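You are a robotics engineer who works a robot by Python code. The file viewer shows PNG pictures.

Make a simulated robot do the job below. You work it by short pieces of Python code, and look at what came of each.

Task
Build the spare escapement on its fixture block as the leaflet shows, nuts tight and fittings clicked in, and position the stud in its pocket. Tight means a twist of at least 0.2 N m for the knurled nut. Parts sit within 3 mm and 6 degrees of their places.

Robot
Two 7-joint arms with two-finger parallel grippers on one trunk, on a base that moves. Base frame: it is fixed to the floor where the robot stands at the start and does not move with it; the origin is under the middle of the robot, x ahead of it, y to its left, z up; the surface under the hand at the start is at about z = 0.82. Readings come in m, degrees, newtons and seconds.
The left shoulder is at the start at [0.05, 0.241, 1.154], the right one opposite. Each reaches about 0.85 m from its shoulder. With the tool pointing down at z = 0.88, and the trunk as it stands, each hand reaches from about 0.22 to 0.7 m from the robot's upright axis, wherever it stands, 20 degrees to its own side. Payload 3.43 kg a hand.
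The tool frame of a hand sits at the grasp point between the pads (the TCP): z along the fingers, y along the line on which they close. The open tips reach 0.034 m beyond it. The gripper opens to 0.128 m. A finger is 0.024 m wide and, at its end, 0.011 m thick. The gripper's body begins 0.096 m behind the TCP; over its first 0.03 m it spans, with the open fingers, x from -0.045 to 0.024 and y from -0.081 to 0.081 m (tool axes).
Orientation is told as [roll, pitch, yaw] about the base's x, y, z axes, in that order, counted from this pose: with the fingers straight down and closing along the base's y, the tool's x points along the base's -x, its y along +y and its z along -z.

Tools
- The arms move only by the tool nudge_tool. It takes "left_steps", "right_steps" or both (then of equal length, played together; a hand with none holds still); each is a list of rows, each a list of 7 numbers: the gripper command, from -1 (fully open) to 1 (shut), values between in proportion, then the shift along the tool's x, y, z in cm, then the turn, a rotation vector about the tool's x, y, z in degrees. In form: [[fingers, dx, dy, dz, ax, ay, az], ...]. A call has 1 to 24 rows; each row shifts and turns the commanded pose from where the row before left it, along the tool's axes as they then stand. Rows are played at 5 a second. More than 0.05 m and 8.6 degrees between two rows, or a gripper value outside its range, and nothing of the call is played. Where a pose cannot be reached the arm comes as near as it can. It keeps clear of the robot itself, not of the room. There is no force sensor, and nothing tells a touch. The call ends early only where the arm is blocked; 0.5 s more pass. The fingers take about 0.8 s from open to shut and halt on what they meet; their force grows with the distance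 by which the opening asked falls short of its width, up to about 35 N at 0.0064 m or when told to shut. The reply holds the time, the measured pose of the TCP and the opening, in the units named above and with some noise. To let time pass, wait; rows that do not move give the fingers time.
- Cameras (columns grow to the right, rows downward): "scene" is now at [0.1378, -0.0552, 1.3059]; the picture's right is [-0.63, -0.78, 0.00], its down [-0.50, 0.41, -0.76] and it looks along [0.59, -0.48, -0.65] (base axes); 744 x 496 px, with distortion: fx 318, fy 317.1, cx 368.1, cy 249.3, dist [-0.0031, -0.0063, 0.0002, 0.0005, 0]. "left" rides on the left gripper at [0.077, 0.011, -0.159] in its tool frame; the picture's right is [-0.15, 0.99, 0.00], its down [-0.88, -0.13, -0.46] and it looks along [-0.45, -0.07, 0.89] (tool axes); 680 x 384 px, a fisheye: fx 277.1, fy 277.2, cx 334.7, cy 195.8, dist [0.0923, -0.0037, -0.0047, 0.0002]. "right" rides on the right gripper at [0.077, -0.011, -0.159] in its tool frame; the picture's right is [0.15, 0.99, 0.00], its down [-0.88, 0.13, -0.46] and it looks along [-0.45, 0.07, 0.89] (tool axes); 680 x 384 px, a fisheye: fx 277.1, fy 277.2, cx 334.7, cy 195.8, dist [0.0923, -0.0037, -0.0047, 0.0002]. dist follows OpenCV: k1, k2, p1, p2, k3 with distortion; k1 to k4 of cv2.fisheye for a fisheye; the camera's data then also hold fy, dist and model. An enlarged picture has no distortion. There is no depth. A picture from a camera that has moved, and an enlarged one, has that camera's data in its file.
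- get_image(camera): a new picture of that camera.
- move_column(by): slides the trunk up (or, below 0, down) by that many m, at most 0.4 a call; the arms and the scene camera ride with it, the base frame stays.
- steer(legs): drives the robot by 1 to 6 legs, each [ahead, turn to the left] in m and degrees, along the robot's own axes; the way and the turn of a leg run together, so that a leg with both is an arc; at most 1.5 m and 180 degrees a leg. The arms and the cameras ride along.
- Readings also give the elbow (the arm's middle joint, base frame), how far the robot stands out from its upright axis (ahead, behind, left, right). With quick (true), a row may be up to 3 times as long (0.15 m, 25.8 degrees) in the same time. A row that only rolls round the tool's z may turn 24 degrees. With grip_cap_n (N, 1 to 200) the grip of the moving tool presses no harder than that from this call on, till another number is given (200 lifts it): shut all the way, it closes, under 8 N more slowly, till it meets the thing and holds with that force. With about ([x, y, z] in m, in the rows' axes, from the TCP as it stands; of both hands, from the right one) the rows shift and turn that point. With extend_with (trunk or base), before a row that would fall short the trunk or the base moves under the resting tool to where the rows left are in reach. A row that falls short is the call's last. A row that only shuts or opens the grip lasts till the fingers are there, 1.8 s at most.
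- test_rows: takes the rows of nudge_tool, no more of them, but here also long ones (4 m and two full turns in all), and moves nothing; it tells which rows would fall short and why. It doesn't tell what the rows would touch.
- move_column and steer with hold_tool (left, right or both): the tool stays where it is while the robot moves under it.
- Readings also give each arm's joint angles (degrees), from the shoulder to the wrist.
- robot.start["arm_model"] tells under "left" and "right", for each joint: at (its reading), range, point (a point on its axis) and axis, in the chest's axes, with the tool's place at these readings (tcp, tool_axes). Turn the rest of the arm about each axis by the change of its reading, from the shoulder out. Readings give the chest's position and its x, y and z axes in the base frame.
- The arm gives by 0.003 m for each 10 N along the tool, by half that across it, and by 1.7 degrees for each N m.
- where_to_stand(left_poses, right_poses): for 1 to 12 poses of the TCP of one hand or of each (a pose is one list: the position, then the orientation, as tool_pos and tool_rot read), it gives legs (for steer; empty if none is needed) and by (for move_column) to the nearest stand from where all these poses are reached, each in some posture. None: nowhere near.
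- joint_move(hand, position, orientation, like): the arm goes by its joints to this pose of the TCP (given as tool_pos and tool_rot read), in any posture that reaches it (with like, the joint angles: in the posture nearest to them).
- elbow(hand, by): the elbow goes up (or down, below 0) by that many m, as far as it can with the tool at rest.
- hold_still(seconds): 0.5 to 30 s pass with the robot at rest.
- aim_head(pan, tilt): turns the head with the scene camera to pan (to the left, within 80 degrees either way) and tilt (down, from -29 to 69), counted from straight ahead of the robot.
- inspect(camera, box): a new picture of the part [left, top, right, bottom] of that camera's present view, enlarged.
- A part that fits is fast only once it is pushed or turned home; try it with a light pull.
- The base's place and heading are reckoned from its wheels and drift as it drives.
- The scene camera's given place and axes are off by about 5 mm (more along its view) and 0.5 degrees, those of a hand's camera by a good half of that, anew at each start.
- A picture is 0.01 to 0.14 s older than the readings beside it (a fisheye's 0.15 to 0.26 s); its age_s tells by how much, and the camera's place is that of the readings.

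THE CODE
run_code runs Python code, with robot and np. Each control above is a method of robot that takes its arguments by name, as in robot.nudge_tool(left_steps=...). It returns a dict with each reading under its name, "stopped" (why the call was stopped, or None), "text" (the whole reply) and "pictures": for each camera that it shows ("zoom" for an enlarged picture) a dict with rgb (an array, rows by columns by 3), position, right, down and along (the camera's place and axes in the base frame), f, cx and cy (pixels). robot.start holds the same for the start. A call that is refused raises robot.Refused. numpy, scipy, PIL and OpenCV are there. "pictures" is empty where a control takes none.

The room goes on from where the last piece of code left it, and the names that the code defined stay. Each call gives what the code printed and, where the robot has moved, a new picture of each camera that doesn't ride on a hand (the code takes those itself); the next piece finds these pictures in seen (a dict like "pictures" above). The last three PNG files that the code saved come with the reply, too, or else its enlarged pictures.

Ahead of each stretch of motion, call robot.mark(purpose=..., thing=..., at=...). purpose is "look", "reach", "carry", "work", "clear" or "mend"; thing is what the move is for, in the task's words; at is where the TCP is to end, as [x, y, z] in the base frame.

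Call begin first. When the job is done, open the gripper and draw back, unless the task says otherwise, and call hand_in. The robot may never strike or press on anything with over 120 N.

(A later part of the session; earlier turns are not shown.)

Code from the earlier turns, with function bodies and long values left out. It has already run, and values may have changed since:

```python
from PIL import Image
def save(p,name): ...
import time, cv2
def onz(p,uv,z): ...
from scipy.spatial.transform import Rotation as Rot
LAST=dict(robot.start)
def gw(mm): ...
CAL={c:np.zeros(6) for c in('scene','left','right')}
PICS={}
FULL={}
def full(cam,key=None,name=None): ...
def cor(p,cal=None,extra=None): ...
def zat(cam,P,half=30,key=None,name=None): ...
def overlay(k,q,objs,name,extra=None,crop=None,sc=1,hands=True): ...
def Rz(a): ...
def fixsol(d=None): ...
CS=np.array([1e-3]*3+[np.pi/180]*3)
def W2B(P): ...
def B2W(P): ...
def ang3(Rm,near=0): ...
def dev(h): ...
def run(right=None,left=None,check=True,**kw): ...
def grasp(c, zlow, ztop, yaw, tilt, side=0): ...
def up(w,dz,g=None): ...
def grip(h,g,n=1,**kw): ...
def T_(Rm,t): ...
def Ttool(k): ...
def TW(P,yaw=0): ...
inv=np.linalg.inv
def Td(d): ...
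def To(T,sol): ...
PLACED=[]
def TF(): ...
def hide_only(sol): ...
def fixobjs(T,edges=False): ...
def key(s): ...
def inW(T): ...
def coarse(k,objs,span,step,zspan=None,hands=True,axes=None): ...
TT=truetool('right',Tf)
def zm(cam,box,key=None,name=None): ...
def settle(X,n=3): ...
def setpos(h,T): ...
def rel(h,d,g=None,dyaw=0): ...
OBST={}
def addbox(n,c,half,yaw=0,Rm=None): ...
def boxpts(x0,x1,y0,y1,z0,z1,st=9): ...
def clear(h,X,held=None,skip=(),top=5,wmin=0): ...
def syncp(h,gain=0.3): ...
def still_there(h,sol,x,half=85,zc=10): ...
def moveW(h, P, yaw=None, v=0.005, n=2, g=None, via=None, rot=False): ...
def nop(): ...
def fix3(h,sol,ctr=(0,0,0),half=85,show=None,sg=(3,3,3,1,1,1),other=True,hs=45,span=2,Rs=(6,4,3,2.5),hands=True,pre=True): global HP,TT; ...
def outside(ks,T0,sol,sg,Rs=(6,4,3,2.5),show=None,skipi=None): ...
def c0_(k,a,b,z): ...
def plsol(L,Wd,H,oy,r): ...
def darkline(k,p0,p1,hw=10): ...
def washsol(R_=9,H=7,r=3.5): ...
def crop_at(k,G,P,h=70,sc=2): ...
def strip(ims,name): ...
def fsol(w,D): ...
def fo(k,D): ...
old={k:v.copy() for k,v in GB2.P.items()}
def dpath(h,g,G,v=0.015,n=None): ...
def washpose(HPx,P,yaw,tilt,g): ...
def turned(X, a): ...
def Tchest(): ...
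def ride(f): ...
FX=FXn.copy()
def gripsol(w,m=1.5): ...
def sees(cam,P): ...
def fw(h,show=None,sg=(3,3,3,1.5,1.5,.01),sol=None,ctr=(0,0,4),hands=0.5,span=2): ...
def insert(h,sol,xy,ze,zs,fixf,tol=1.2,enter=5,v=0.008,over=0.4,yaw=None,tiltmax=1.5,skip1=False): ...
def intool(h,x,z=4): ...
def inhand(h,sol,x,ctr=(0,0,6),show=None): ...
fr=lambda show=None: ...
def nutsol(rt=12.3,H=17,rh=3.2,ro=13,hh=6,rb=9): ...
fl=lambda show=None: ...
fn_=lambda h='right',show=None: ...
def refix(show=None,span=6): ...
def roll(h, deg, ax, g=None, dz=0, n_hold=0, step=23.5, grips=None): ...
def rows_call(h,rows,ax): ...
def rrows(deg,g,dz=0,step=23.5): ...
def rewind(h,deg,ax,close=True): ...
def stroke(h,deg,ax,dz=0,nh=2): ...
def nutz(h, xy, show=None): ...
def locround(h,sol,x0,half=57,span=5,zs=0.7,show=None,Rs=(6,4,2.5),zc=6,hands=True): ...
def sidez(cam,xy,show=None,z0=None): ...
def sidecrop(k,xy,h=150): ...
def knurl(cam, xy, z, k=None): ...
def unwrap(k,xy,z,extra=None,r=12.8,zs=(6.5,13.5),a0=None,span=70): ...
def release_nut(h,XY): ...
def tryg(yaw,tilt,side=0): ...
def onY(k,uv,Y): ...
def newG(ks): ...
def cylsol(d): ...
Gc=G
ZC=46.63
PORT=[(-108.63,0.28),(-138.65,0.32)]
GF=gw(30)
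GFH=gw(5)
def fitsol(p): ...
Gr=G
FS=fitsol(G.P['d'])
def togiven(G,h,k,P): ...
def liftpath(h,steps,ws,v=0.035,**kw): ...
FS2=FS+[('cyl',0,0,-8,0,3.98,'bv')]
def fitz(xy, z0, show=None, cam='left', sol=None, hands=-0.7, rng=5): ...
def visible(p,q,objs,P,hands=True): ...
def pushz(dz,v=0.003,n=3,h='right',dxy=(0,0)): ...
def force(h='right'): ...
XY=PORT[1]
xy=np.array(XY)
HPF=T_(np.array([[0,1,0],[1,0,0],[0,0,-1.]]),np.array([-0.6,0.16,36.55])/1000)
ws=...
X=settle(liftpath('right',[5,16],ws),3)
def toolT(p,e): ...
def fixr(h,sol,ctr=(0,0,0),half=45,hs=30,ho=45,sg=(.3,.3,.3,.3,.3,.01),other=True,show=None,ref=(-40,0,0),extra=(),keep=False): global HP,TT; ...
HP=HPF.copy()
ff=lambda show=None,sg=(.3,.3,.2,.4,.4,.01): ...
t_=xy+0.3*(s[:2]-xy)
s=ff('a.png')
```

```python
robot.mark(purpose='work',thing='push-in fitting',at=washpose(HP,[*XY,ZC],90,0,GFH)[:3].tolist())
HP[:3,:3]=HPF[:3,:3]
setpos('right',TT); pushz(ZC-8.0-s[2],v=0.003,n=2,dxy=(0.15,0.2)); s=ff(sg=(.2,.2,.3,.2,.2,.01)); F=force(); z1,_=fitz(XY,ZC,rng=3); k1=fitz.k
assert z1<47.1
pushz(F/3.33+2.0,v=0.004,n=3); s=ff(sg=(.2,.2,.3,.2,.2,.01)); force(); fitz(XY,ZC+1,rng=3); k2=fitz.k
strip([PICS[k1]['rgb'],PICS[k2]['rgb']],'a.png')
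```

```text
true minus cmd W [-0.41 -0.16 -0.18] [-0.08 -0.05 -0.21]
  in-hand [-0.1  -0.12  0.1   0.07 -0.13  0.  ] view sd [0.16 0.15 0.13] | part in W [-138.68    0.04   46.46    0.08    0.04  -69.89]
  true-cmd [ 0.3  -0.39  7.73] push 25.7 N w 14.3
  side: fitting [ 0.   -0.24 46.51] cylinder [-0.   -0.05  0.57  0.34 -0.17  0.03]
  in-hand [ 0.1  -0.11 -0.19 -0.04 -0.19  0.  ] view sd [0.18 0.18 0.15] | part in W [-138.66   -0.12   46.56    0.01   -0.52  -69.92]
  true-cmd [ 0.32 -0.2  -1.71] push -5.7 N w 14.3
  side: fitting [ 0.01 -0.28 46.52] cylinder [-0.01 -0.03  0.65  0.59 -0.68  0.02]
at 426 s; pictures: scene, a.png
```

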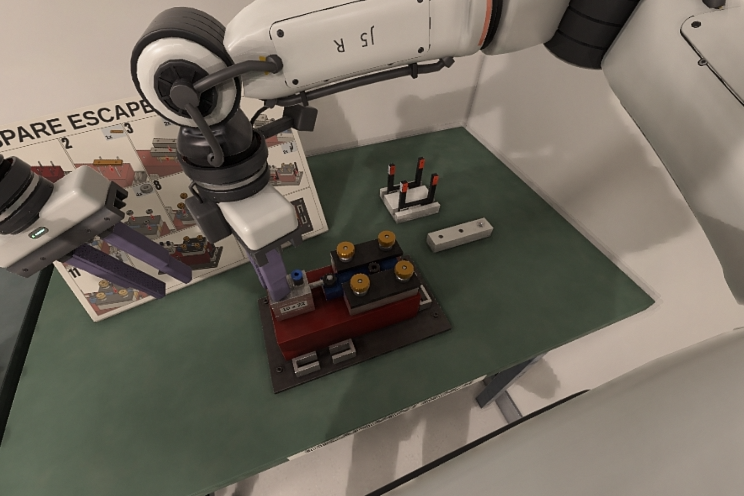

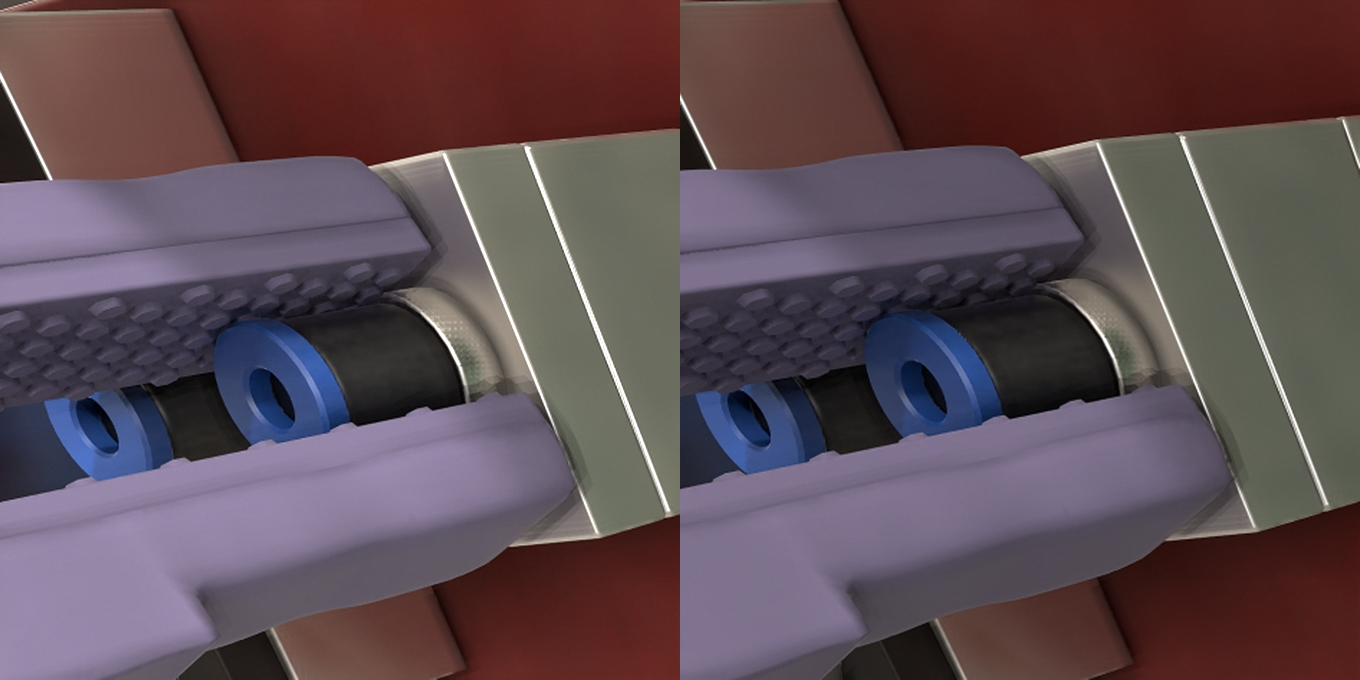

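```python
def cylfit(kp,kf,extra_scene=()):
    ks=[kp,kf]+list(extra_scene); G=newG(ks); Tc=TF()@PLACED[4][0]
    G.add('c',[0,0,.7,0,0,0],[.2,.2,2,.7,.7,.1],np.zeros(6)); G.add('f',[0,0,0],[.15,.15,2])
    fo=[ob for i,ob in enumerate(fixobjs(TF(),True)) if i-1 not in(4,15,16)]
    vn='v%s%.1f'%(PICS[kp]['cam'],PICS[kp]['t']); G.P[vn][:3]=-coarse(kf,fo+[To(Tc,hide_only(PLACED[4][1]))],3,0.5,3)@PICS[kp]['F'][0]*1000
    for ob in fo: G.see(ks,lambda P,ob=ob:ob)
    G.see(ks,lambda P:To(Tc@Td(P['c']),PLACED[4][1]))
    G.see(ks,lambda P:To(Tc@Td(P['c'])@inv(Tc)@TW([*PORT[0],ZC]),FS))
    G.see(ks,lambda P:To(Tc@Td(P['c'])@inv(Tc)@TW([*PORT[1],ZC])@Td(np.r_[P['f'],0,0,0]),FS))
    G.solve(Rs=(8,6,4,3,2.5),quiet=True); print('cylinder',G.P['c'].round(2),'fitting on cylinder',G.P['f'].round(2)); return overlay(kp,*G.fn(G.x(),kp),None)
nk=lambda k:'F%d'%(int(k[1:])+1)
strip([cylfit(k1,nk(k1)),cylfit(k2,nk(k2))],'a.png')
```

```text
cylinder [ 0.01 -0.25 -0.18 -0.07  0.31  0.08] fitting on cylinder [-0.   -0.08 -0.35]
cylinder [ 0.01 -0.43  1.07 -0.23  0.41  0.1 ] fitting on cylinder [-0.01 -0.1  -0.3 ]
at 426 s; pictures: a.png
```

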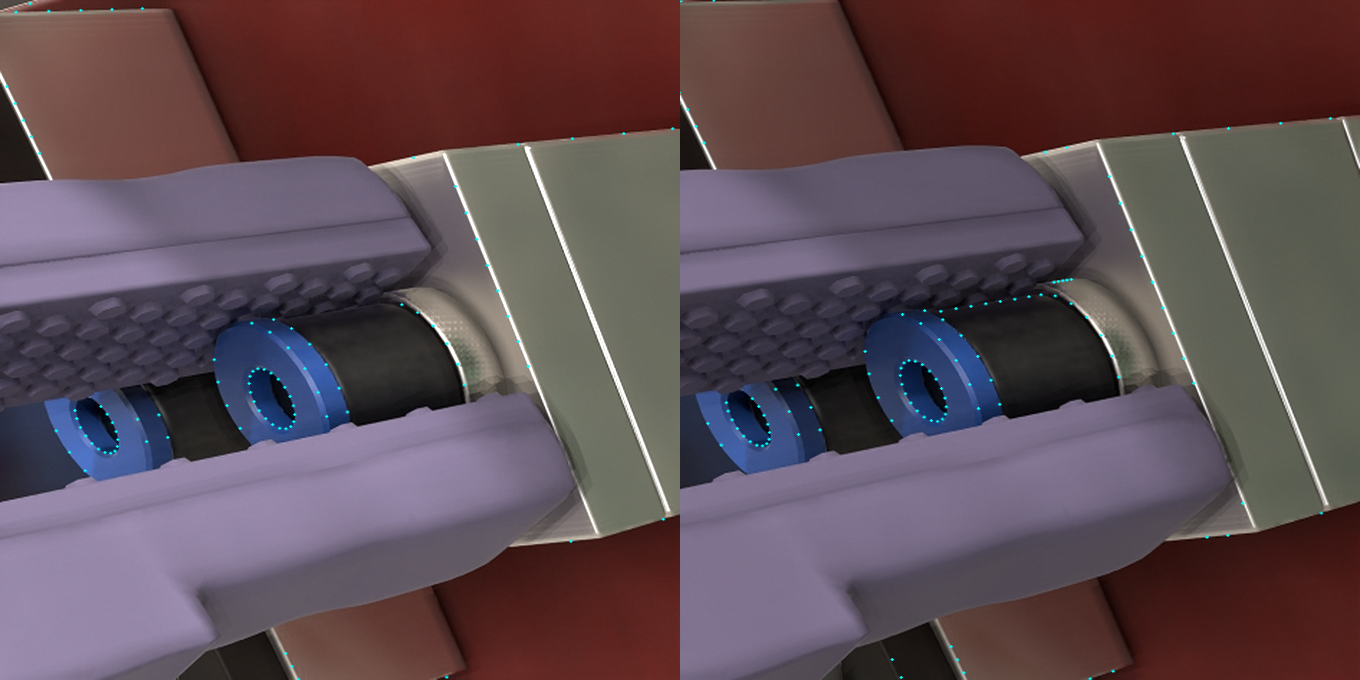

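```python
save(PICS['SforkF'],'a.png'); save(PICS['RforkC'],'b.png'); save(PICS['RforkA'],'c.png')
```

```text
at 426 s; pictures: a.png, b.png, c.png
```

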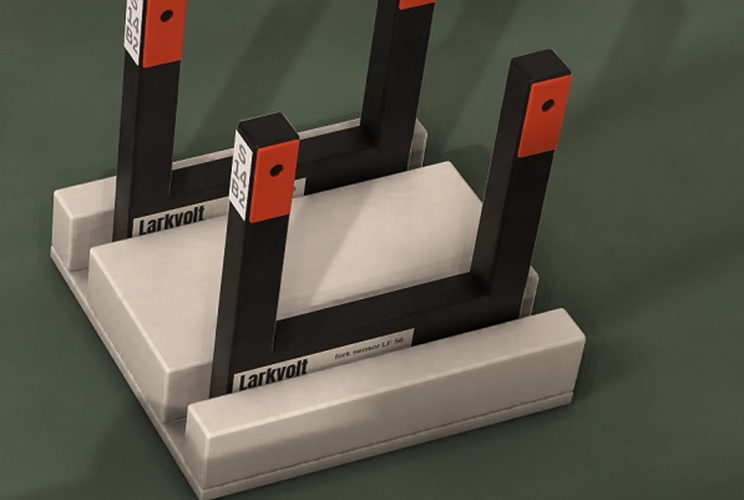

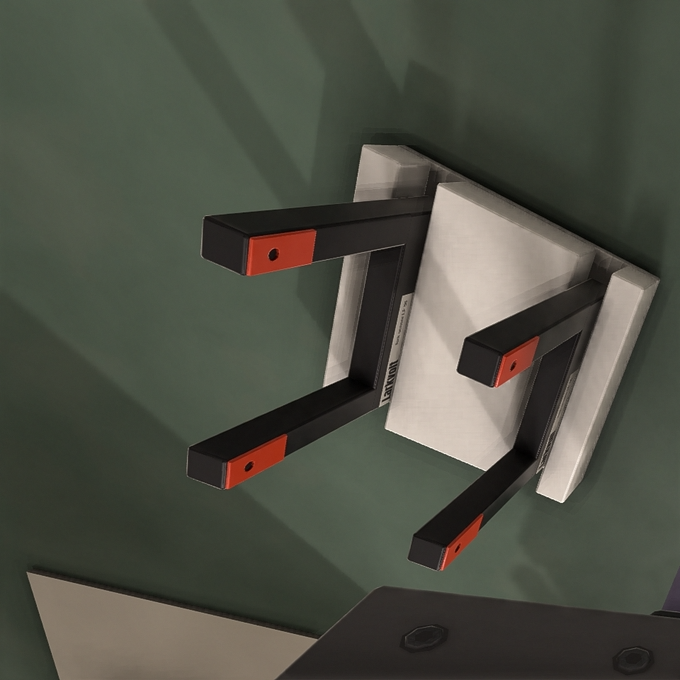

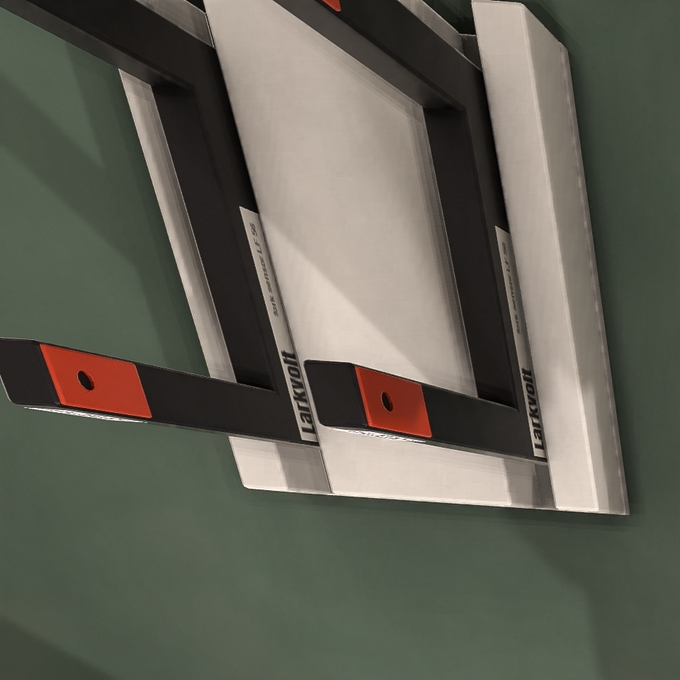

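```python
q=cor('SforkF'); oz=lambda uv,z: B2W(onz(q,np.array(uv,float),W2B([0,0,z])[2])).round(1).tolist()
print('bottom',[oz(uv,-69.5) for uv in[(203,499),(573,403),(51,255)]])
for z in(-48,-46.5,-45): print(z,[oz(uv,z)[:2] for uv in[(207,437),(188,405),(585,337),(563,308),(89,250),(168,371),(449,161),(54,190),(70,213)]])
for uv in [(255,147),(299,138),(290,216),(250,223),(274,349),(491,293),(571,74),(528,83),(518,157)]: print(uv,onY('SforkF',uv,175.4).round(1))
nop()
```

```text
bottom [[118.5, 163.9, -69.5], [217.7, 163.2, -69.5], [117.5, 258.8, -69.5]]
-48 [[117.3, 163.1], [117.5, 174.5], [216.9, 163.6], [217.0, 174.8], [116.8, 234.0], [117.7, 186.9], [216.8, 234.9], [117.3, 258.5], [117.7, 248.8]]
-46.5 [[116.5, 161.7], [116.7, 173.1], [215.8, 162.2], [215.9, 173.3], [116.1, 232.4], [117.0, 185.4], [215.7, 233.3], [116.6, 256.8], [117.0, 247.1]]
-45 [[115.8, 160.3], [116.0, 171.6], [214.8, 160.8], [214.8, 171.9], [115.3, 230.7], [116.2, 183.9], [214.6, 231.6], [115.8, 255.1], [116.2, 245.4]]
(255, 147) [127.9 175.4  23.8]
(299, 138) [138.4 175.4  23.5]
(290, 216) [138.7 175.4   1.8]
(250, 223) [128.8 175.4   2.6]
(274, 349) [139.  175.4 -37.9]
(491, 293) [195.9 175.4 -37.5]
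(571, 74) [205.2 175.4  23.5]
(528, 83) [194.3 175.4  23.8]
(518, 157) [195.7 175.4   3. ]
at 426 s; pictures: n.png
```

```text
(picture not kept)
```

```python
def forksol(d,patch=True,bottom=False):
    hl,ht,H,pw,hb,p0,p1=d
    s=[('box',-hl,-hl+pw,-ht,ht,hb,H,'tv',3),('box',hl-pw,hl,-ht,ht,hb,H,'tv',3),('box',-hl,hl,-ht,ht,0,hb,'bv' if bottom else 'v')]
    for y in(-ht,ht): s.append(('seg',(-hl+pw+2,y,hb),(hl-pw-2,y,hb),12))
    for x in(-hl,-hl+pw,hl-pw,hl):
        for y in(-ht,ht): s.append(('seg',(x,y,hb+3),(x,y,H-3),9))
    if patch:
        for x0 in(-hl,hl-pw):
            for z in(p0,p1): s.append(('seg',(x0+1.5,-ht-.15,z),(x0+pw-1.5,-ht-.15,z),4))
    return s
def frack(r):
    hx,h,y0,y1,y2=r
    return [('box',-hx,hx,-y0,-y1,0,h,'t'),('box',-hx,hx,-y2,y2,0,h,'t'),('box',-hx,hx,y1,y0,0,h,'t'),('box',-hx,hx,-y0,y0,0,2,'b')]
ZF0=-66.5
ks=['SforkF','SforkB','Sforks','RforkA','RforkB','RforkC']; G=newG(ks)
G.P['vright%.1f'%PICS['RforkB']['t']][:]=Gr.P['vright%.1f'%PICS['RforkB']['t']]
G.add('d',[38,5,89,10,28,68,87],[1,.5,3,1,3,3,3]); G.add('F',[167.3,181.5,0,0],[3,3,2,2]); G.add('B',[167.3,241.5,0,0],[3,3,2,2]); G.add('R',[168,211.5,0],[3,3,1]); G.add('r',[50,20,47.5,36,24],1.5)
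def forkT(p,z=None): return TW([p[0],p[1],ZF0 if z is None else z],p[2])@Td([0,0,0,p[3],0,0])
G.see(ks,lambda P:To(TW([*P['R'][:2],-69.5],P['R'][2]),frack(P['r'])))
G.solve(Rs=(12,8,5,3)); G.show('R','r')
for n in 'FB': G.see(ks,lambda P,n=n:To(forkT(P[n]),forksol(P['d'])))
G.solve(Rs=(10,8,6,4,3,2.5)); G.show(*[n for n in G.P if n not in CAL])
strip([overlay(k,*G.fn(G.x(),k),None) for k in('SforkF','RforkB')],'a.png'); strip([overlay(k,*G.fn(G.x(),k),None) for k in('RforkA','RforkC')],'b.png'); Gk=G
```

```text
SforkF:159/0.21 SforkB:96/0.20 Sforks:164/0.27 RforkA:126/0.28 RforkB:128/0.20 RforkC:129/0.21
R [167.44, 211.84, 0.23] sd [0.45, 0.55, 0.05]
r [50.11, 20.82, 47.98, 36.24, 24.05] sd [0.06, 0.13, 0.09, 0.09, 0.08]
SforkF:391/0.51 SforkB:361/0.39 Sforks:428/0.36 RforkA:316/0.34 RforkB:437/0.39 RforkC:237/0.33
vscene338.8 [-0.02, 0.01, -0.01, -0.0, -0.01, 0.01] sd [0.28, 0.27, 0.3, 0.02, 0.03, 0.03]
vright391.9 [1.22, -2.14, -0.98, 0.01, 0.0, 0.02] sd [0.47, 0.43, 0.42, 0.06, 0.06, 0.05]
vright394.2 [-0.79, -2.35, -0.93, 0.03, -0.01, 0.0] sd [0.44, 0.47, 0.43, 0.06, 0.06, 0.05]
vright414.1 [-0.86, 3.1, 1.59, -0.03, 0.02, 0.01] sd [0.47, 0.53, 0.47, 0.07, 0.06, 0.06]
d [38.84, 4.65, 89.03, 10.44, 26.82, 68.03, 89.06] sd [0.04, 0.03, 0.15, 0.05, 0.17, 0.15, 0.16]
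F [167.32, 181.73, 0.13, 0.24] sd [0.43, 0.5, 0.07, 0.1]
B [167.11, 242.0, 0.16, 0.31] sd [0.44, 0.55, 0.07, 0.12]
R [167.21, 211.76, 0.21] sd [0.44, 0.52, 0.05]
r [50.08, 20.87, 47.87, 36.23, 24.0] sd [0.05, 0.13, 0.07, 0.09, 0.08]
at 426 s; pictures: a.png, b.png
```

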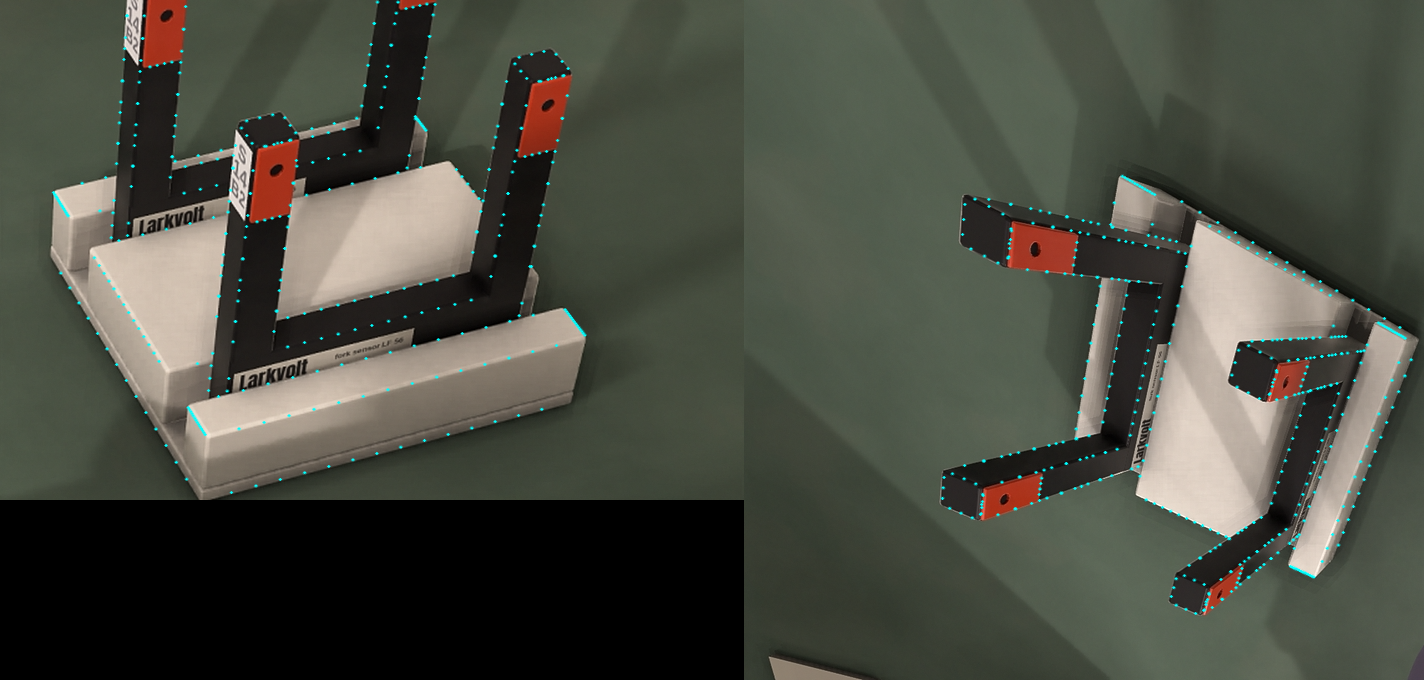

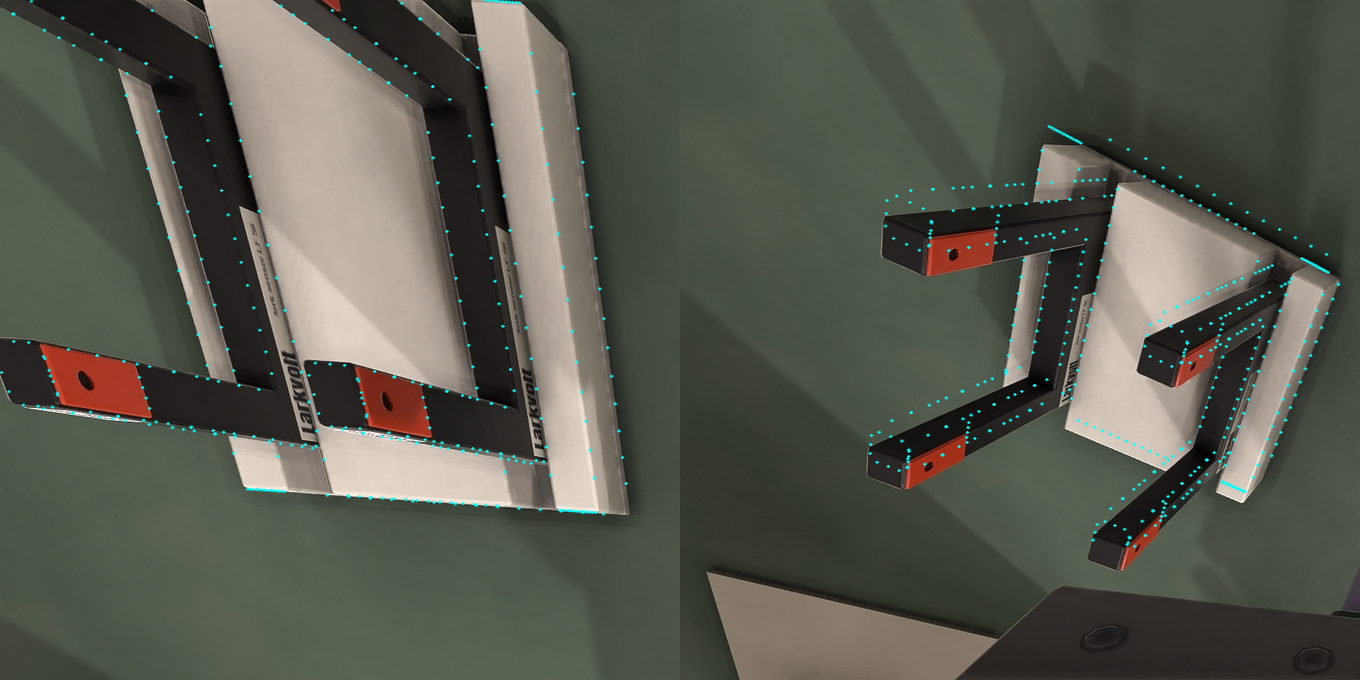

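```python
G=Gk; vn='vright%.1f'%PICS['RforkC']['t']; objs=G.fn(G.x(),'RforkC')[1]
G.P[vn][:]=0; G.P[vn][:3]=-coarse('RforkC',objs,6,0.5,3)@PICS['RforkC']['F'][0]*1000
G.solve(Rs=(8,6,4,3,2.5)); G.show(*[n for n in G.P if n not in CAL])
def holdsol(d,e='tv'):
    li,wi,t,g,h=d; s=[]
    for sx in(-1,1):
        x0,x1=sorted((sx*li,sx*(li+t))); s.append(('box',x0,x1,-wi-t,wi+t,0,h,e,5))
        x0,x1=sorted((sx*g,sx*li))
        for sy in(-1,1):
            y0,y1=sorted((sy*wi,sy*(wi+t))); s.append(('box',x0,x1,y0,y1,0,h,e,6))
    return s
q=cor('SholdF'); print([B2W(onz(q,np.array(uv,float),W2B([0,0,-44])[2])).round(1).tolist() for uv in[(150,254),(178,377),(713,184),(672,73),(383,275),(363,207),(478,141),(506,230)]])
q=cor('RholdR'); print([B2W(onz(q,np.array(uv,float),W2B([0,0,-44])[2])).round(1).tolist() for uv in[(89,317),(85,436),(563,349),(546,463),(273,357),(265,420)]])
overlay('RforkC',*G.fn(G.x(),'RforkC'),'a.png')
```

```text
SforkF:368/0.39 SforkB:343/0.30 Sforks:423/0.30 RforkA:310/0.29 RforkB:439/0.32 RforkC:452/0.28
vscene338.8 [-0.19, 0.08, 0.05, -0.02, -0.02, 0.0] sd [0.28, 0.27, 0.3, 0.02, 0.03, 0.03]
vright391.9 [1.45, -2.06, -0.62, -0.01, -0.0, -0.01] sd [0.46, 0.44, 0.41, 0.06, 0.06, 0.05]
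vright394.2 [-0.7, -1.91, -0.51, 0.03, -0.03, -0.04] sd [0.44, 0.46, 0.41, 0.06, 0.05, 0.05]
vright414.1 [1.87, -0.92, -0.35, 0.01, 0.03, 0.03] sd [0.44, 0.5, 0.43, 0.06, 0.05, 0.05]
d [38.69, 4.81, 89.14, 10.19, 26.8, 68.22, 89.21] sd [0.04, 0.02, 0.14, 0.04, 0.16, 0.15, 0.15]
F [166.84, 181.32, 0.18, 0.15] sd [0.42, 0.5, 0.06, 0.09]
B [166.62, 241.52, 0.18, 0.23] sd [0.43, 0.54, 0.06, 0.1]
R [166.71, 211.44, 0.22] sd [0.43, 0.51, 0.05]
r [50.02, 20.94, 47.82, 36.21, 23.97] sd [0.05, 0.13, 0.07, 0.09, 0.08]
[[-146.9, -58.8, -44.0], [-146.8, -79.9, -44.0], [-57.5, -79.4, -44.0], [-57.6, -58.7, -44.0], [-112.4, -75.3, -44.0], [-112.6, -63.2, -44.0], [-91.8, -58.9, -44.0], [-91.7, -75.0, -44.0]]
[[83.8, 46.7, -44.0], [62.2, 46.6, -44.0], [83.9, -43.0, -44.0], [62.9, -43.8, -44.0], [79.0, 11.6, -44.0], [67.4, 11.9, -44.0]]
at 426 s; pictures: a.png
```

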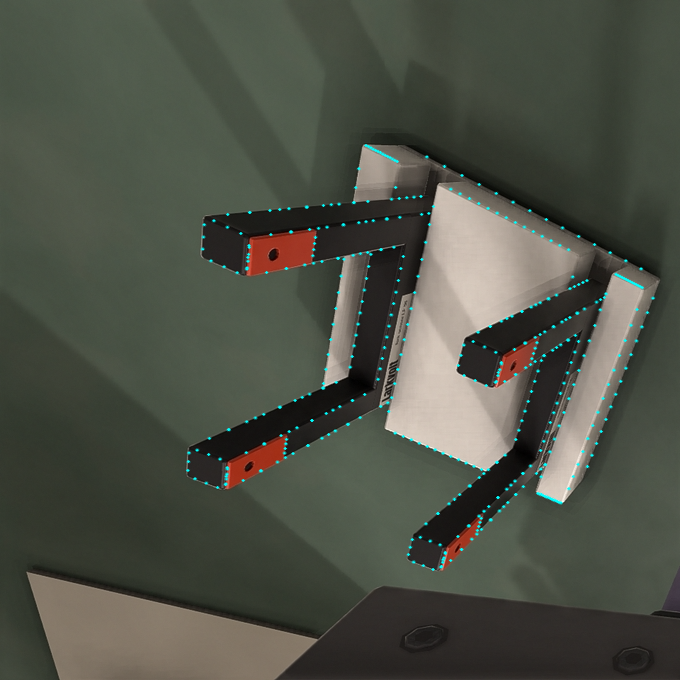

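```python
FD=Gk.P['d'].copy(); KS=forksol(FD); KF=Gk.P['F'].copy(); KB=Gk.P['B'].copy(); KR=Gk.P['R'].copy(); KRS=frack(Gk.P['r'])
print(fixsol())
ks=['SholdF','SholdR','Sfix','RholdR','RfixA','LholdF','LfixA']; G=newG(ks)
G.P['vright391.9'][:]=Gk.P['vright391.9']; G.P['vleft391.9'][:]=Gc.P['vleft391.9']
G.add('d',[39.5,5.7,5,10,18],[1,1,1,1,2]); G.add('F',[-102.2,-69.3,0],[3,3,.3]); G.add('R',[73,0,90],[3,3,.3]); G.add('z',[-62],[.5])
old=[ob for i,ob in enumerate(fixobjs(TF(),True)) if i-1 not in(14,15)]
for ob in old: G.see(ks,lambda P,ob=ob:ob)
G.solve(Rs=(6,4,3))
for n in 'FR': G.see(ks,lambda P,n=n:To(TW([*P[n][:2],P['z'][0]],P[n][2]),holdsol(P['d'])))
G.solve(Rs=(10,8,6,4,3,2.5)); G.show(*[n for n in G.P if n not in CAL]); Gh=G
strip([overlay(k,*G.fn(G.x(),k),None) for k in('SholdF','LholdF')],'a.png'); strip([overlay(k,*G.fn(G.x(),k),None) for k in('SholdR','RholdR')],'b.png')
```

```text
Traceback (most recent call last):
  File "code176", line 2, in <module>
    print(fixsol())
          ~~~~~~^^
  File "code25", line 117, in fixsol
    S_=[('box',d['x0'],d['x1'],-d['hw'],d['hw'],d['bz'],0,'tv',24),('box',d['bx0'],d['bx1'],d['by0'],d['by1'],d['bz']-8,d['bz'],'t',24)]
               ~^^^^^^
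IndexError: only integers, slices (`:`), ellipsis (`...`), numpy.newaxis (`None`) and integer or boolean arrays are valid indices
at 426 s; pictures: none, as the robot has not moved
```

```python
KD=FD.copy()
f0=fixr.G.views[fixr.ks[0]][1]; FSOL=f0(None)[2]; print(FSOL)
fixsol=lambda *a,**k: FSOL
import types
used=set()
for n,f in list(globals().items()):
    if isinstance(f,types.FunctionType):
        def names(co):
            s=set(co.co_names)
            for c in co.co_consts:
                if isinstance(c,types.CodeType): s|=names(c)
            return s
        for m in names(f.__code__)&{'FD','KS','KF','KB','KR','KRS','FS','GF','ZC','ZR','F','Gr','Gc','Gk','PORT','KD','ZF0'}: print(n,m)
nop()
```

```text
[('box', np.float64(-157.07228592659368), np.float64(57.12374683391883), np.float64(-51.596186035759), np.float64(51.596186035759), np.float64(-61.94279767371645), 0, 'tv', 24), ('box', np.float64(-182.28684428518073), np.float64(102.79876328423211), np.float64(-89.81024067424278), np.float64(72.35131092907268), np.float64(-69.94279767371646), np.float64(-61.94279767371645), 't', 24), ('cyl', np.float64(-32.499472631039126), np.float64(-31.00348176143106), 4, 53, np.float64(2.9248552354697934), 'v'), ('cyl', np.float64(-32.499472631039126), np.float64(31.00348176143106), 4, 53, np.float64(2.9248552354697934), 'v'), ('cyl', np.float64(32.499472631039126), np.float64(-31.00348176143106), 4, 53, np.float64(2.9248552354697934), 'v'), ('cyl', np.float64(32.499472631039126), np.float64(31.00348176143106), 4, 53, np.float64(2.9248552354697934), 'v'), ('box', -156, -68, -80, -58, np.float64(-61.94279767371645), -44, ''), ('box', 64, 88, -44, 44, np.float64(-61.94279767371645), -44, '')]
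unpack FD
apply FD
fx FD
cylfit FS
cylfit PORT
cylfit ZC
forkT ZF0
at 426 s; pictures: n.png
```

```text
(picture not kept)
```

```python
FD=dict(x0=FSOL[0][1],x1=FSOL[0][2],hw=FSOL[0][4],bz=FSOL[0][5],bx0=FSOL[1][1],bx1=FSOL[1][2],by0=FSOL[1][3],by1=FSOL[1][4],sx=32.4995,sy=31.0035,sh=56,sr=2.925)
FSOL=FSOL[:6]
ks=['SholdF','SholdR','Sfix','RholdR','RfixA','LholdF','LfixA']; G=newG(ks)
G.P['vright391.9'][:]=Gk.P['vright391.9']; G.P['vleft391.9'][:]=Gc.P['vleft391.9']
G.add('d',[39.5,5.7,5,10,18],[1,1,1,1,2]); G.add('F',[-102.2,-69.3,0],[3,3,.3]); G.add('R',[73,0,90],[3,3,.3]); G.add('z',[-61.94],[.3])
old=[ob for i,ob in enumerate(fixobjs(TF(),True)) if i-1 not in(14,15)]
for ob in old: G.see(ks,lambda P,ob=ob:ob)
G.solve(Rs=(6,4,3))
for n in 'FR': G.see(ks,lambda P,n=n:To(TW([*P[n][:2],P['z'][0]],P[n][2]),holdsol(P['d'])))
G.solve(Rs=(10,8,6,4,3,2.5)); G.show(*[n for n in G.P if n not in CAL]); Gh=G
strip([overlay(k,*G.fn(G.x(),k),None) for k in('SholdF','LholdF')],'a.png'); strip([overlay(k,*G.fn(G.x(),k),None) for k in('SholdR','RholdR')],'b.png')
```

```text
SholdF:19/1.77 SholdR:123/0.97 Sfix:734/0.39 RholdR:146/0.88 RfixA:329/0.50 LholdF:139/0.49 LfixA:725/0.45
SholdF:229/0.39 SholdR:172/0.52 Sfix:911/0.35 RholdR:347/0.57 RfixA:525/0.46 LholdF:297/0.39 LfixA:883/0.38
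vscene338.8 [-0.04, 0.3, 0.39, 0.01, 0.01, 0.03] sd [0.17, 0.17, 0.13, 0.02, 0.02, 0.02]
vright391.9 [1.68, -1.09, -0.92, 0.08, 0.07, 0.04] sd [0.23, 0.18, 0.18, 0.04, 0.05, 0.04]
vleft391.9 [-0.62, 0.14, -0.23, 0.07, -0.01, 0.13] sd [0.13, 0.15, 0.19, 0.03, 0.03, 0.03]
d [39.62, 5.64, 4.9, 10.01, 20.43] sd [0.03, 0.02, 0.03, 0.03, 0.31]
F [-102.32, -70.23, 0.11] sd [0.05, 0.04, 0.04]
R [75.43, 0.08, 90.18] sd [0.05, 0.06, 0.06]
z [-61.89] sd [0.3]
at 426 s; pictures: a.png, b.png
```

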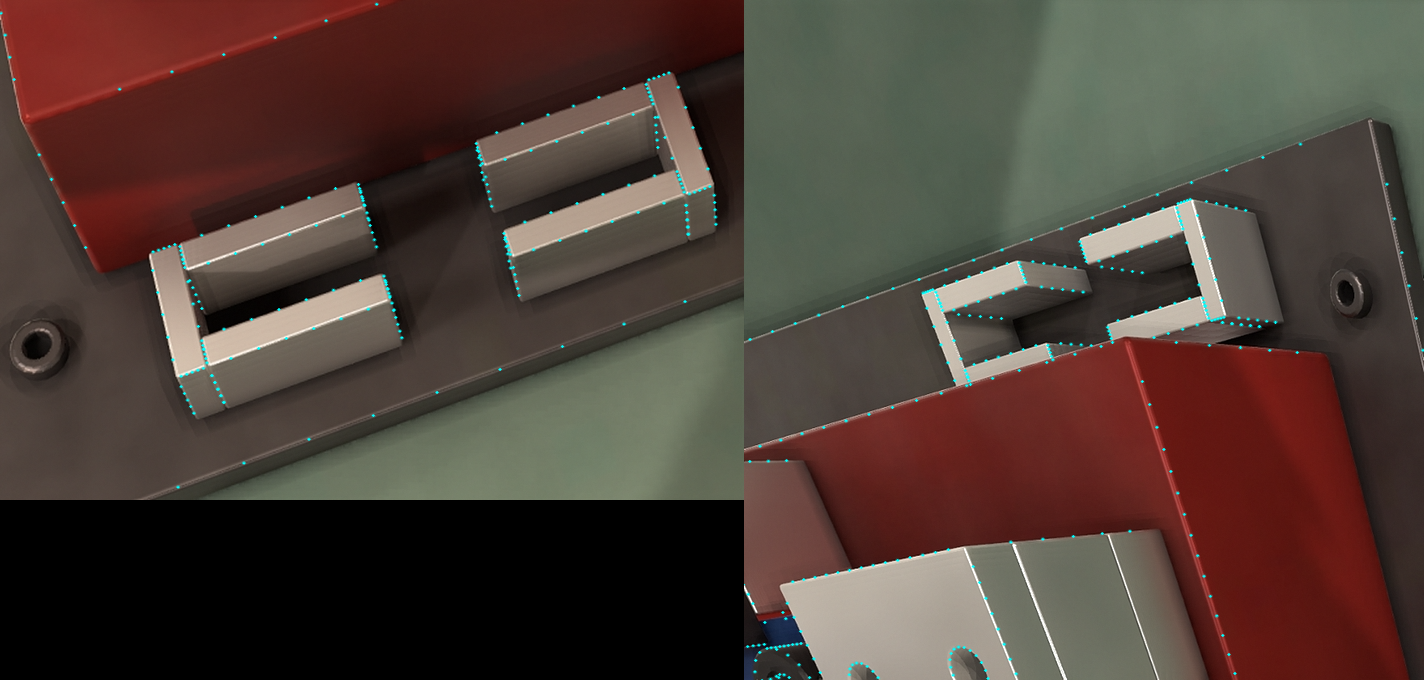

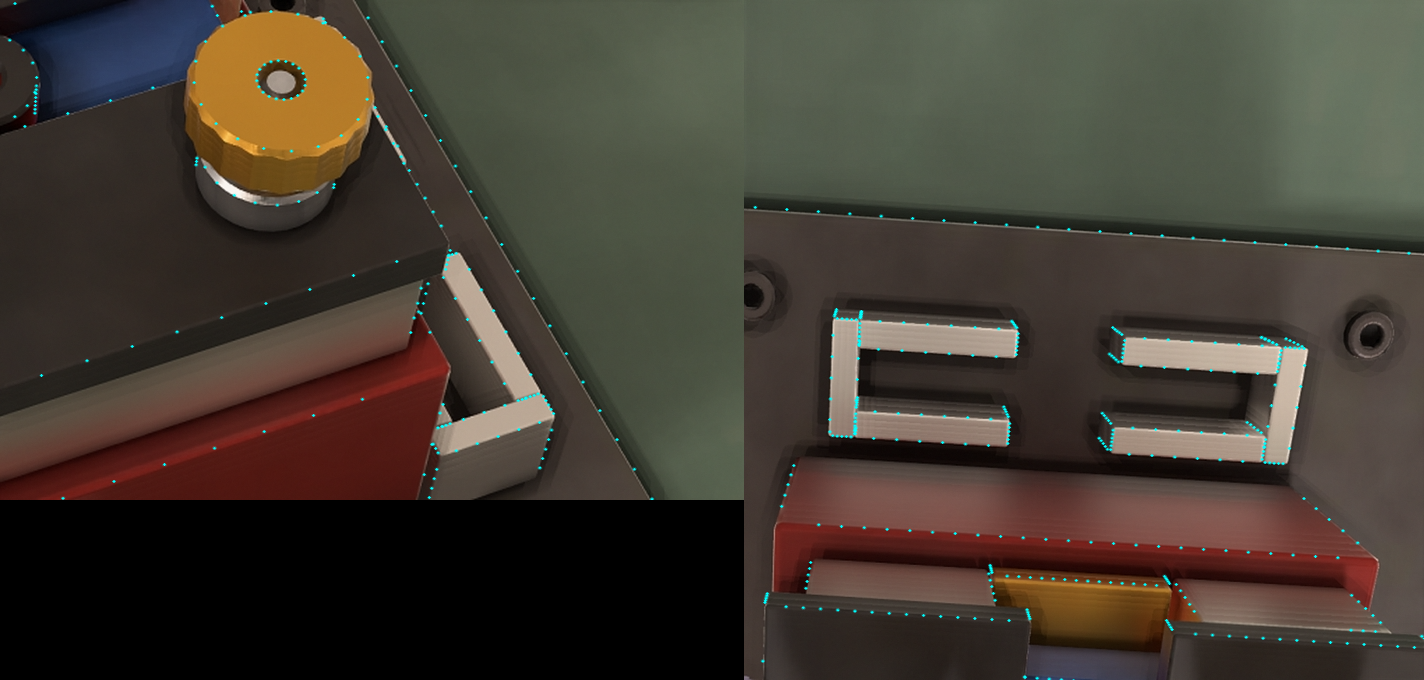

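```python
HD=Gh.P['d'].copy(); HF=Gh.P['F'].copy(); HR=Gh.P['R'].copy(); ZB=-61.9
full('left','Lnow2','c.png')
im=PICS['Lf9']['rgb'][110:330,390:700]; Image.fromarray(cv2.resize(im,None,fx=4,fy=4,interpolation=cv2.INTER_CUBIC)).save('a.png')
zm('left',[320,190,400,270],'Ll1'); zm('left',[205,200,285,280],'Ll2'); strip([PICS['Ll1']['rgb'],PICS['Ll2']['rgb']],'b.png')
```

```text
at 426 s; pictures: c.png, a.png, b.png
```

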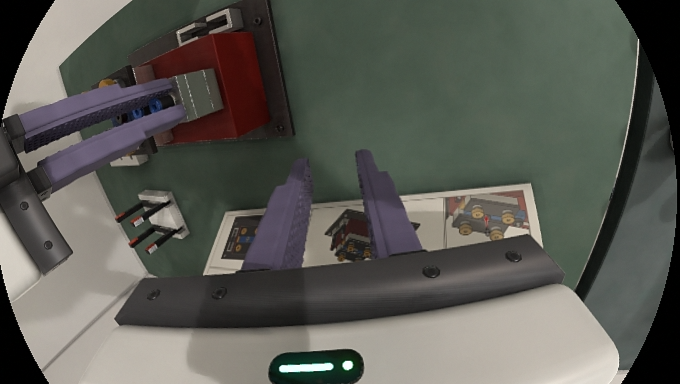

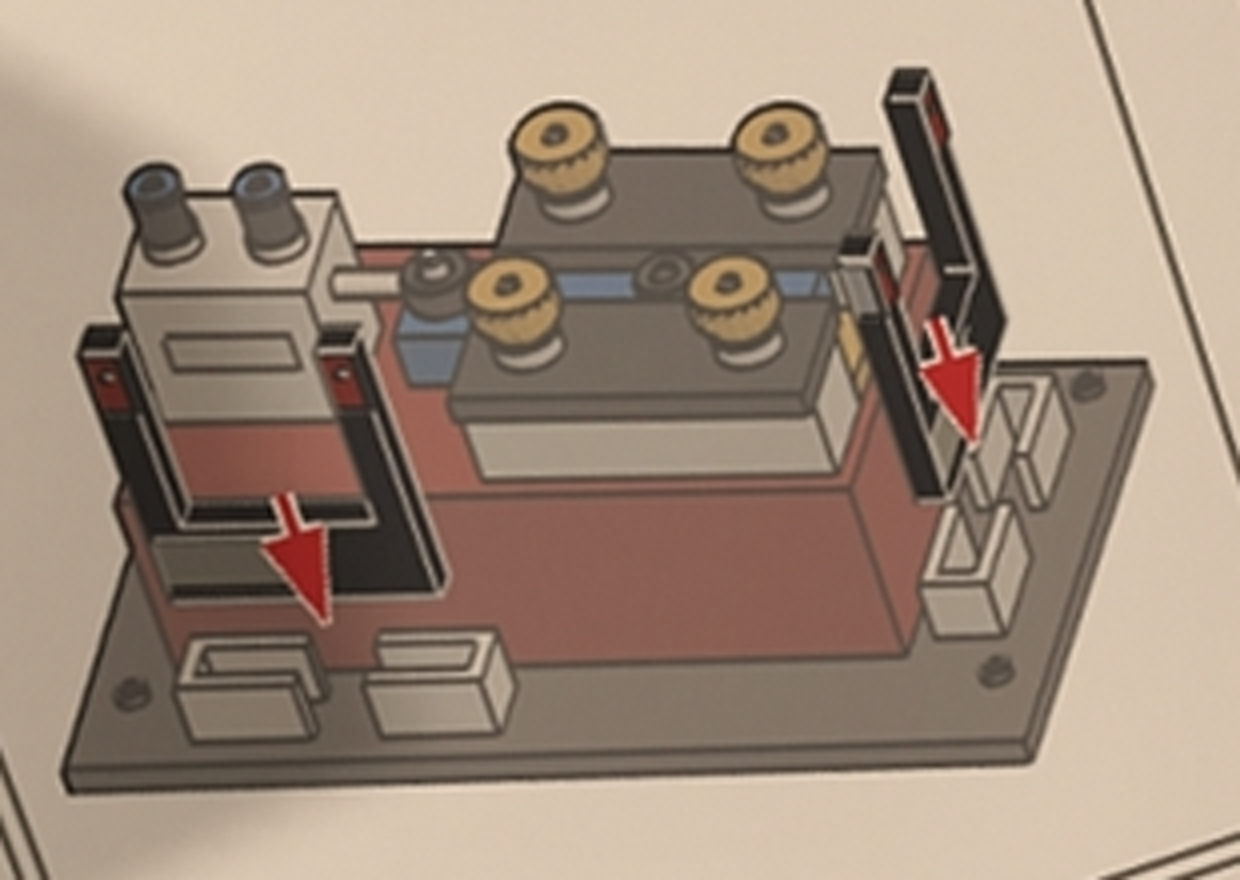

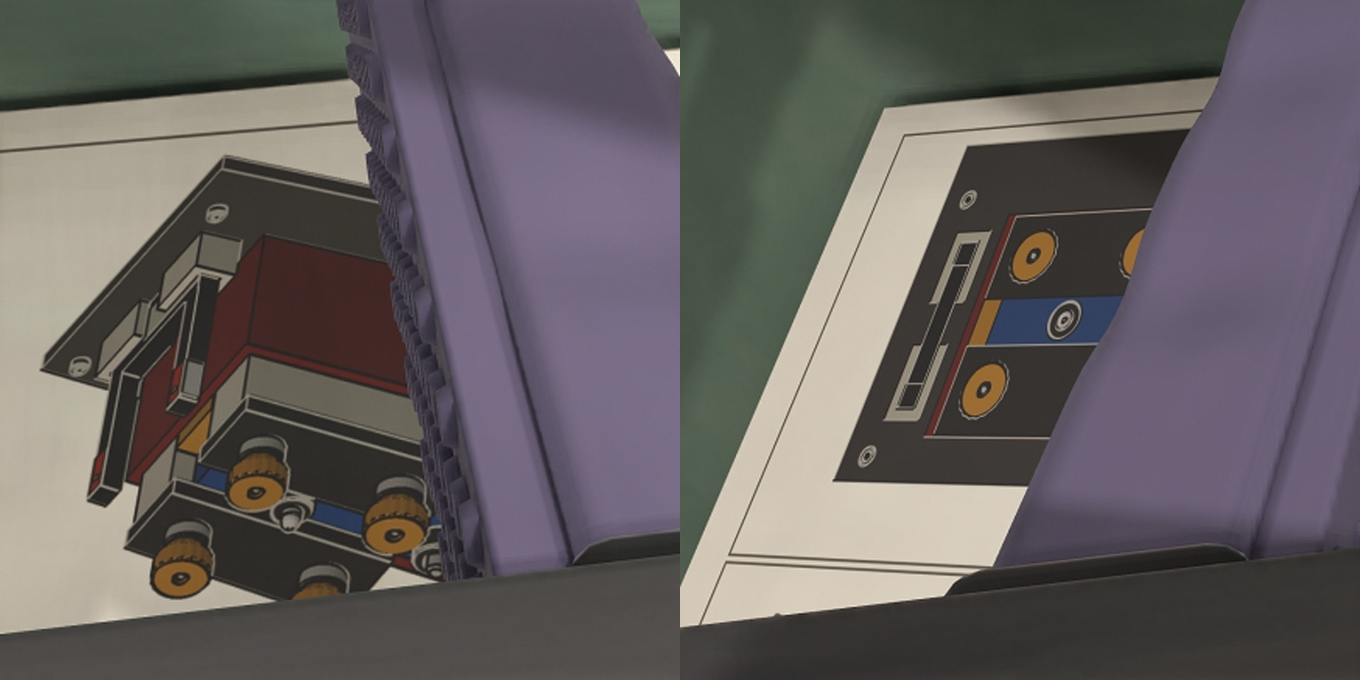

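```python
robot.mark(purpose='work',thing='push-in fitting',at=rel('right',[0,0,-3.4])[:3].tolist())
pushz(-3.4,v=0.003,n=1)
PLACED.append((inv(TF())@TW([*XY,ZC]),FS)); addbox('fitB',[*XY,ZC+10.5],[8,8,10.5])
HSOL=holdsol(HD); PLACED.append((inv(TF())@TW([*HF[:2],ZB],HF[2]),HSOL)); PLACED.append((inv(TF())@TW([*HR[:2],ZB],HR[2]),HSOL))
addbox('holdF',[*HF[:2],-52],[44.5,10.5,10.3]); addbox('holdR',[*HR[:2],-52],[10.5,44.5,10.3])
addbox('forkF',[*KF[:2],-22],[38.8,5,44.7]); addbox('forkB',[*KB[:2],-22],[38.8,5,44.7]); addbox('forkrack',[*KR[:2],-59],[50,48,10.5])
robot.mark(purpose='clear',thing='push-in fitting',at=rel('right',[0,0,35])[:3].tolist())
grip('right',GF,n=1); print('w',LAST['right_grip_width'])
GK=gw(98); GKH=gw(66); ZT_=ZF0+KD[2]
gK=grasp(W2B([*KF[:2],0])[:2],W2B([0,0,ZT_-20])[2],W2B([0,0,ZT_])[2],270+KF[2]+FX[3],-10)
pre=up(gK,0.034,GK)
X=settle(liftpath('right',[10],[rel('right',[0,0,38]),np.r_[W2B([40,105,120]),135,-6,0,gw(80)],up(gK,0.05,GK)+np.r_[Rz(FX[3])@[-.012,-.006,0],0,0,0,0],pre]),3)
clear('right',X[1:],top=6)
robot.mark(purpose='reach',thing='fork sensor',at=gK[:3].tolist())
run(right=X); dev('right')
full('left'); kp=key('N'); zat('left',W2B([-124,0,50]),40,kp); kf=key('F'); zat('left',W2B([-60,0,10]),85,kf); full('scene'); ks_=key('S'); zat('scene',W2B([-124,0,45]),25,ks_)
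im=cylfit(kp,kf,[ks_]); strip([im,PICS[ks_]['rgb']],'a.png'); full('right',name='b.png')
```

```text
w 0.03
  clearance: cylP 1@0, fitB 5@0, fitA 5@1, forkF 18@13, nBR 27@6, nBL 27@5  rows 16
right dev W mm [-4.19  3.18  1.82] deg [0.11 0.1  0.19] | reading-cam [ 1.62 -0.39 -0.53] w 97.1 q [102, 48, -101, 81, -88, 80, 34] elbow W [ 315. -123.  309.] chest 1.156 t 431.2
cylinder [-0.1  -0.23 -0.13 -0.02 -0.14  0.18] fitting on cylinder [ 0.01 -0.05  0.08]
at 431 s; pictures: scene, a.png, b.png
```

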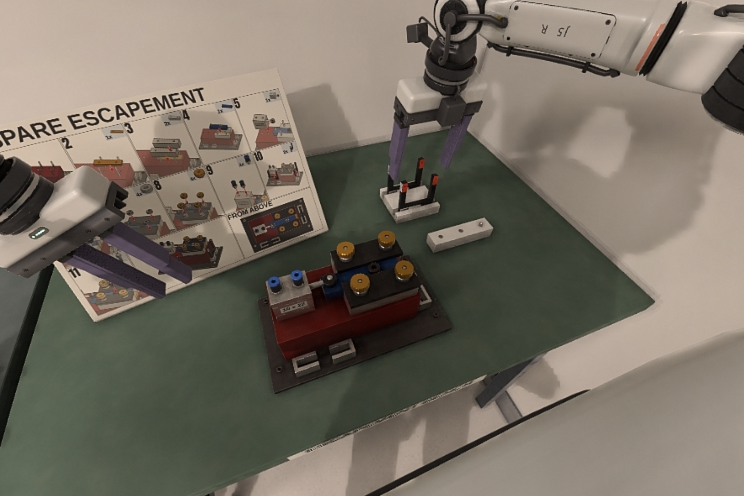

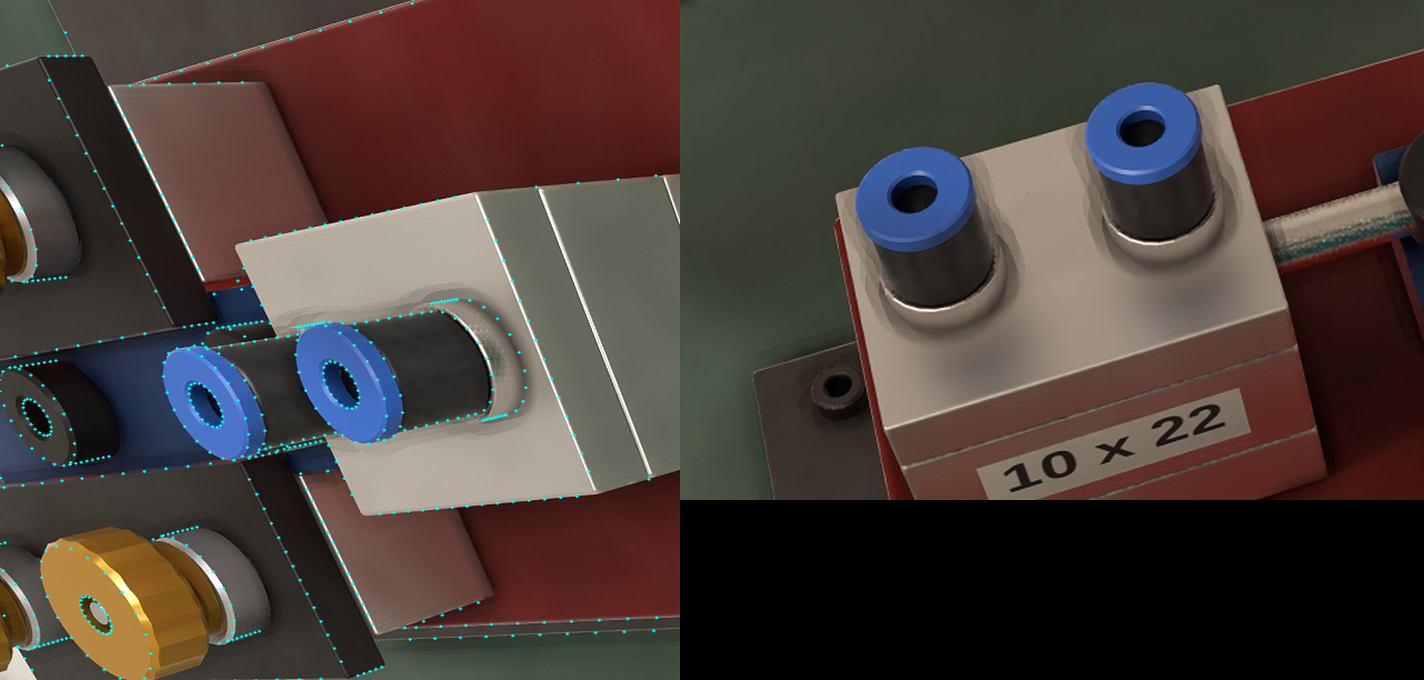

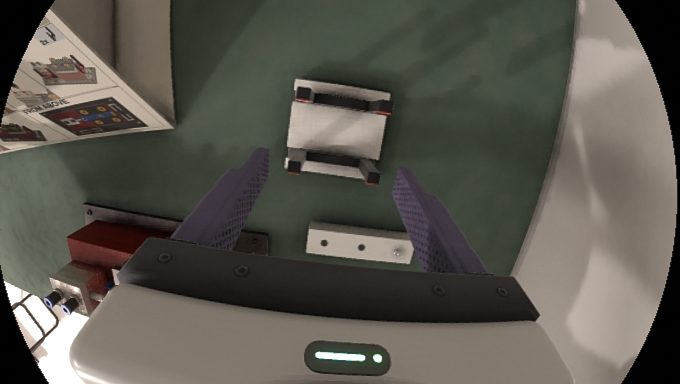

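```python
def fixon(h,objs,c,half=85,show=None,span=6):
    global TT
    ph=full(h); k=key('K'); zat(h,W2B(c),half,k); G=newG([k]); vn='v%s%.1f'%(h,ph['t']); G.sg[vn][:3]=4
    G.P[vn][:3]=-coarse(k,objs,span,0.5,3)@ph['F'][0]*1000
    for ob in objs: G.see([k],lambda P,ob=ob:ob)
    G.solve(Rs=(8,6,4,3,2.5)); TT=toolT(ph,G.P[vn]); print('  view',G.P[vn].round(2),'tool in W',inW(TT))
    if show: overlay(k,*G.fn(G.x(),k),show)
    fixon.G=G; fixon.k=k
RK=To(TW([*KR[:2],-69.5],KR[2]),KRS)
fixon('right',[RK,To(forkT(KF),KS),To(forkT(KB),KS)],[167,205,-20],70,'a.png')
print('target',B2W(gK[:3]),gK[3:], ang3(TT[:3,:3],160))
```

```text
K572:386/0.43
  view [1.39 1.26 0.7  0.17 0.09 0.03] tool in W [ 164.45  179.98   73.62 -179.97  -10.29   90.36]
target [166.8492 177.4545  38.208 ] [159.8548 -10.       0.    ] [160.0398 -10.2911  -0.0292]
at 431 s; pictures: a.png
```

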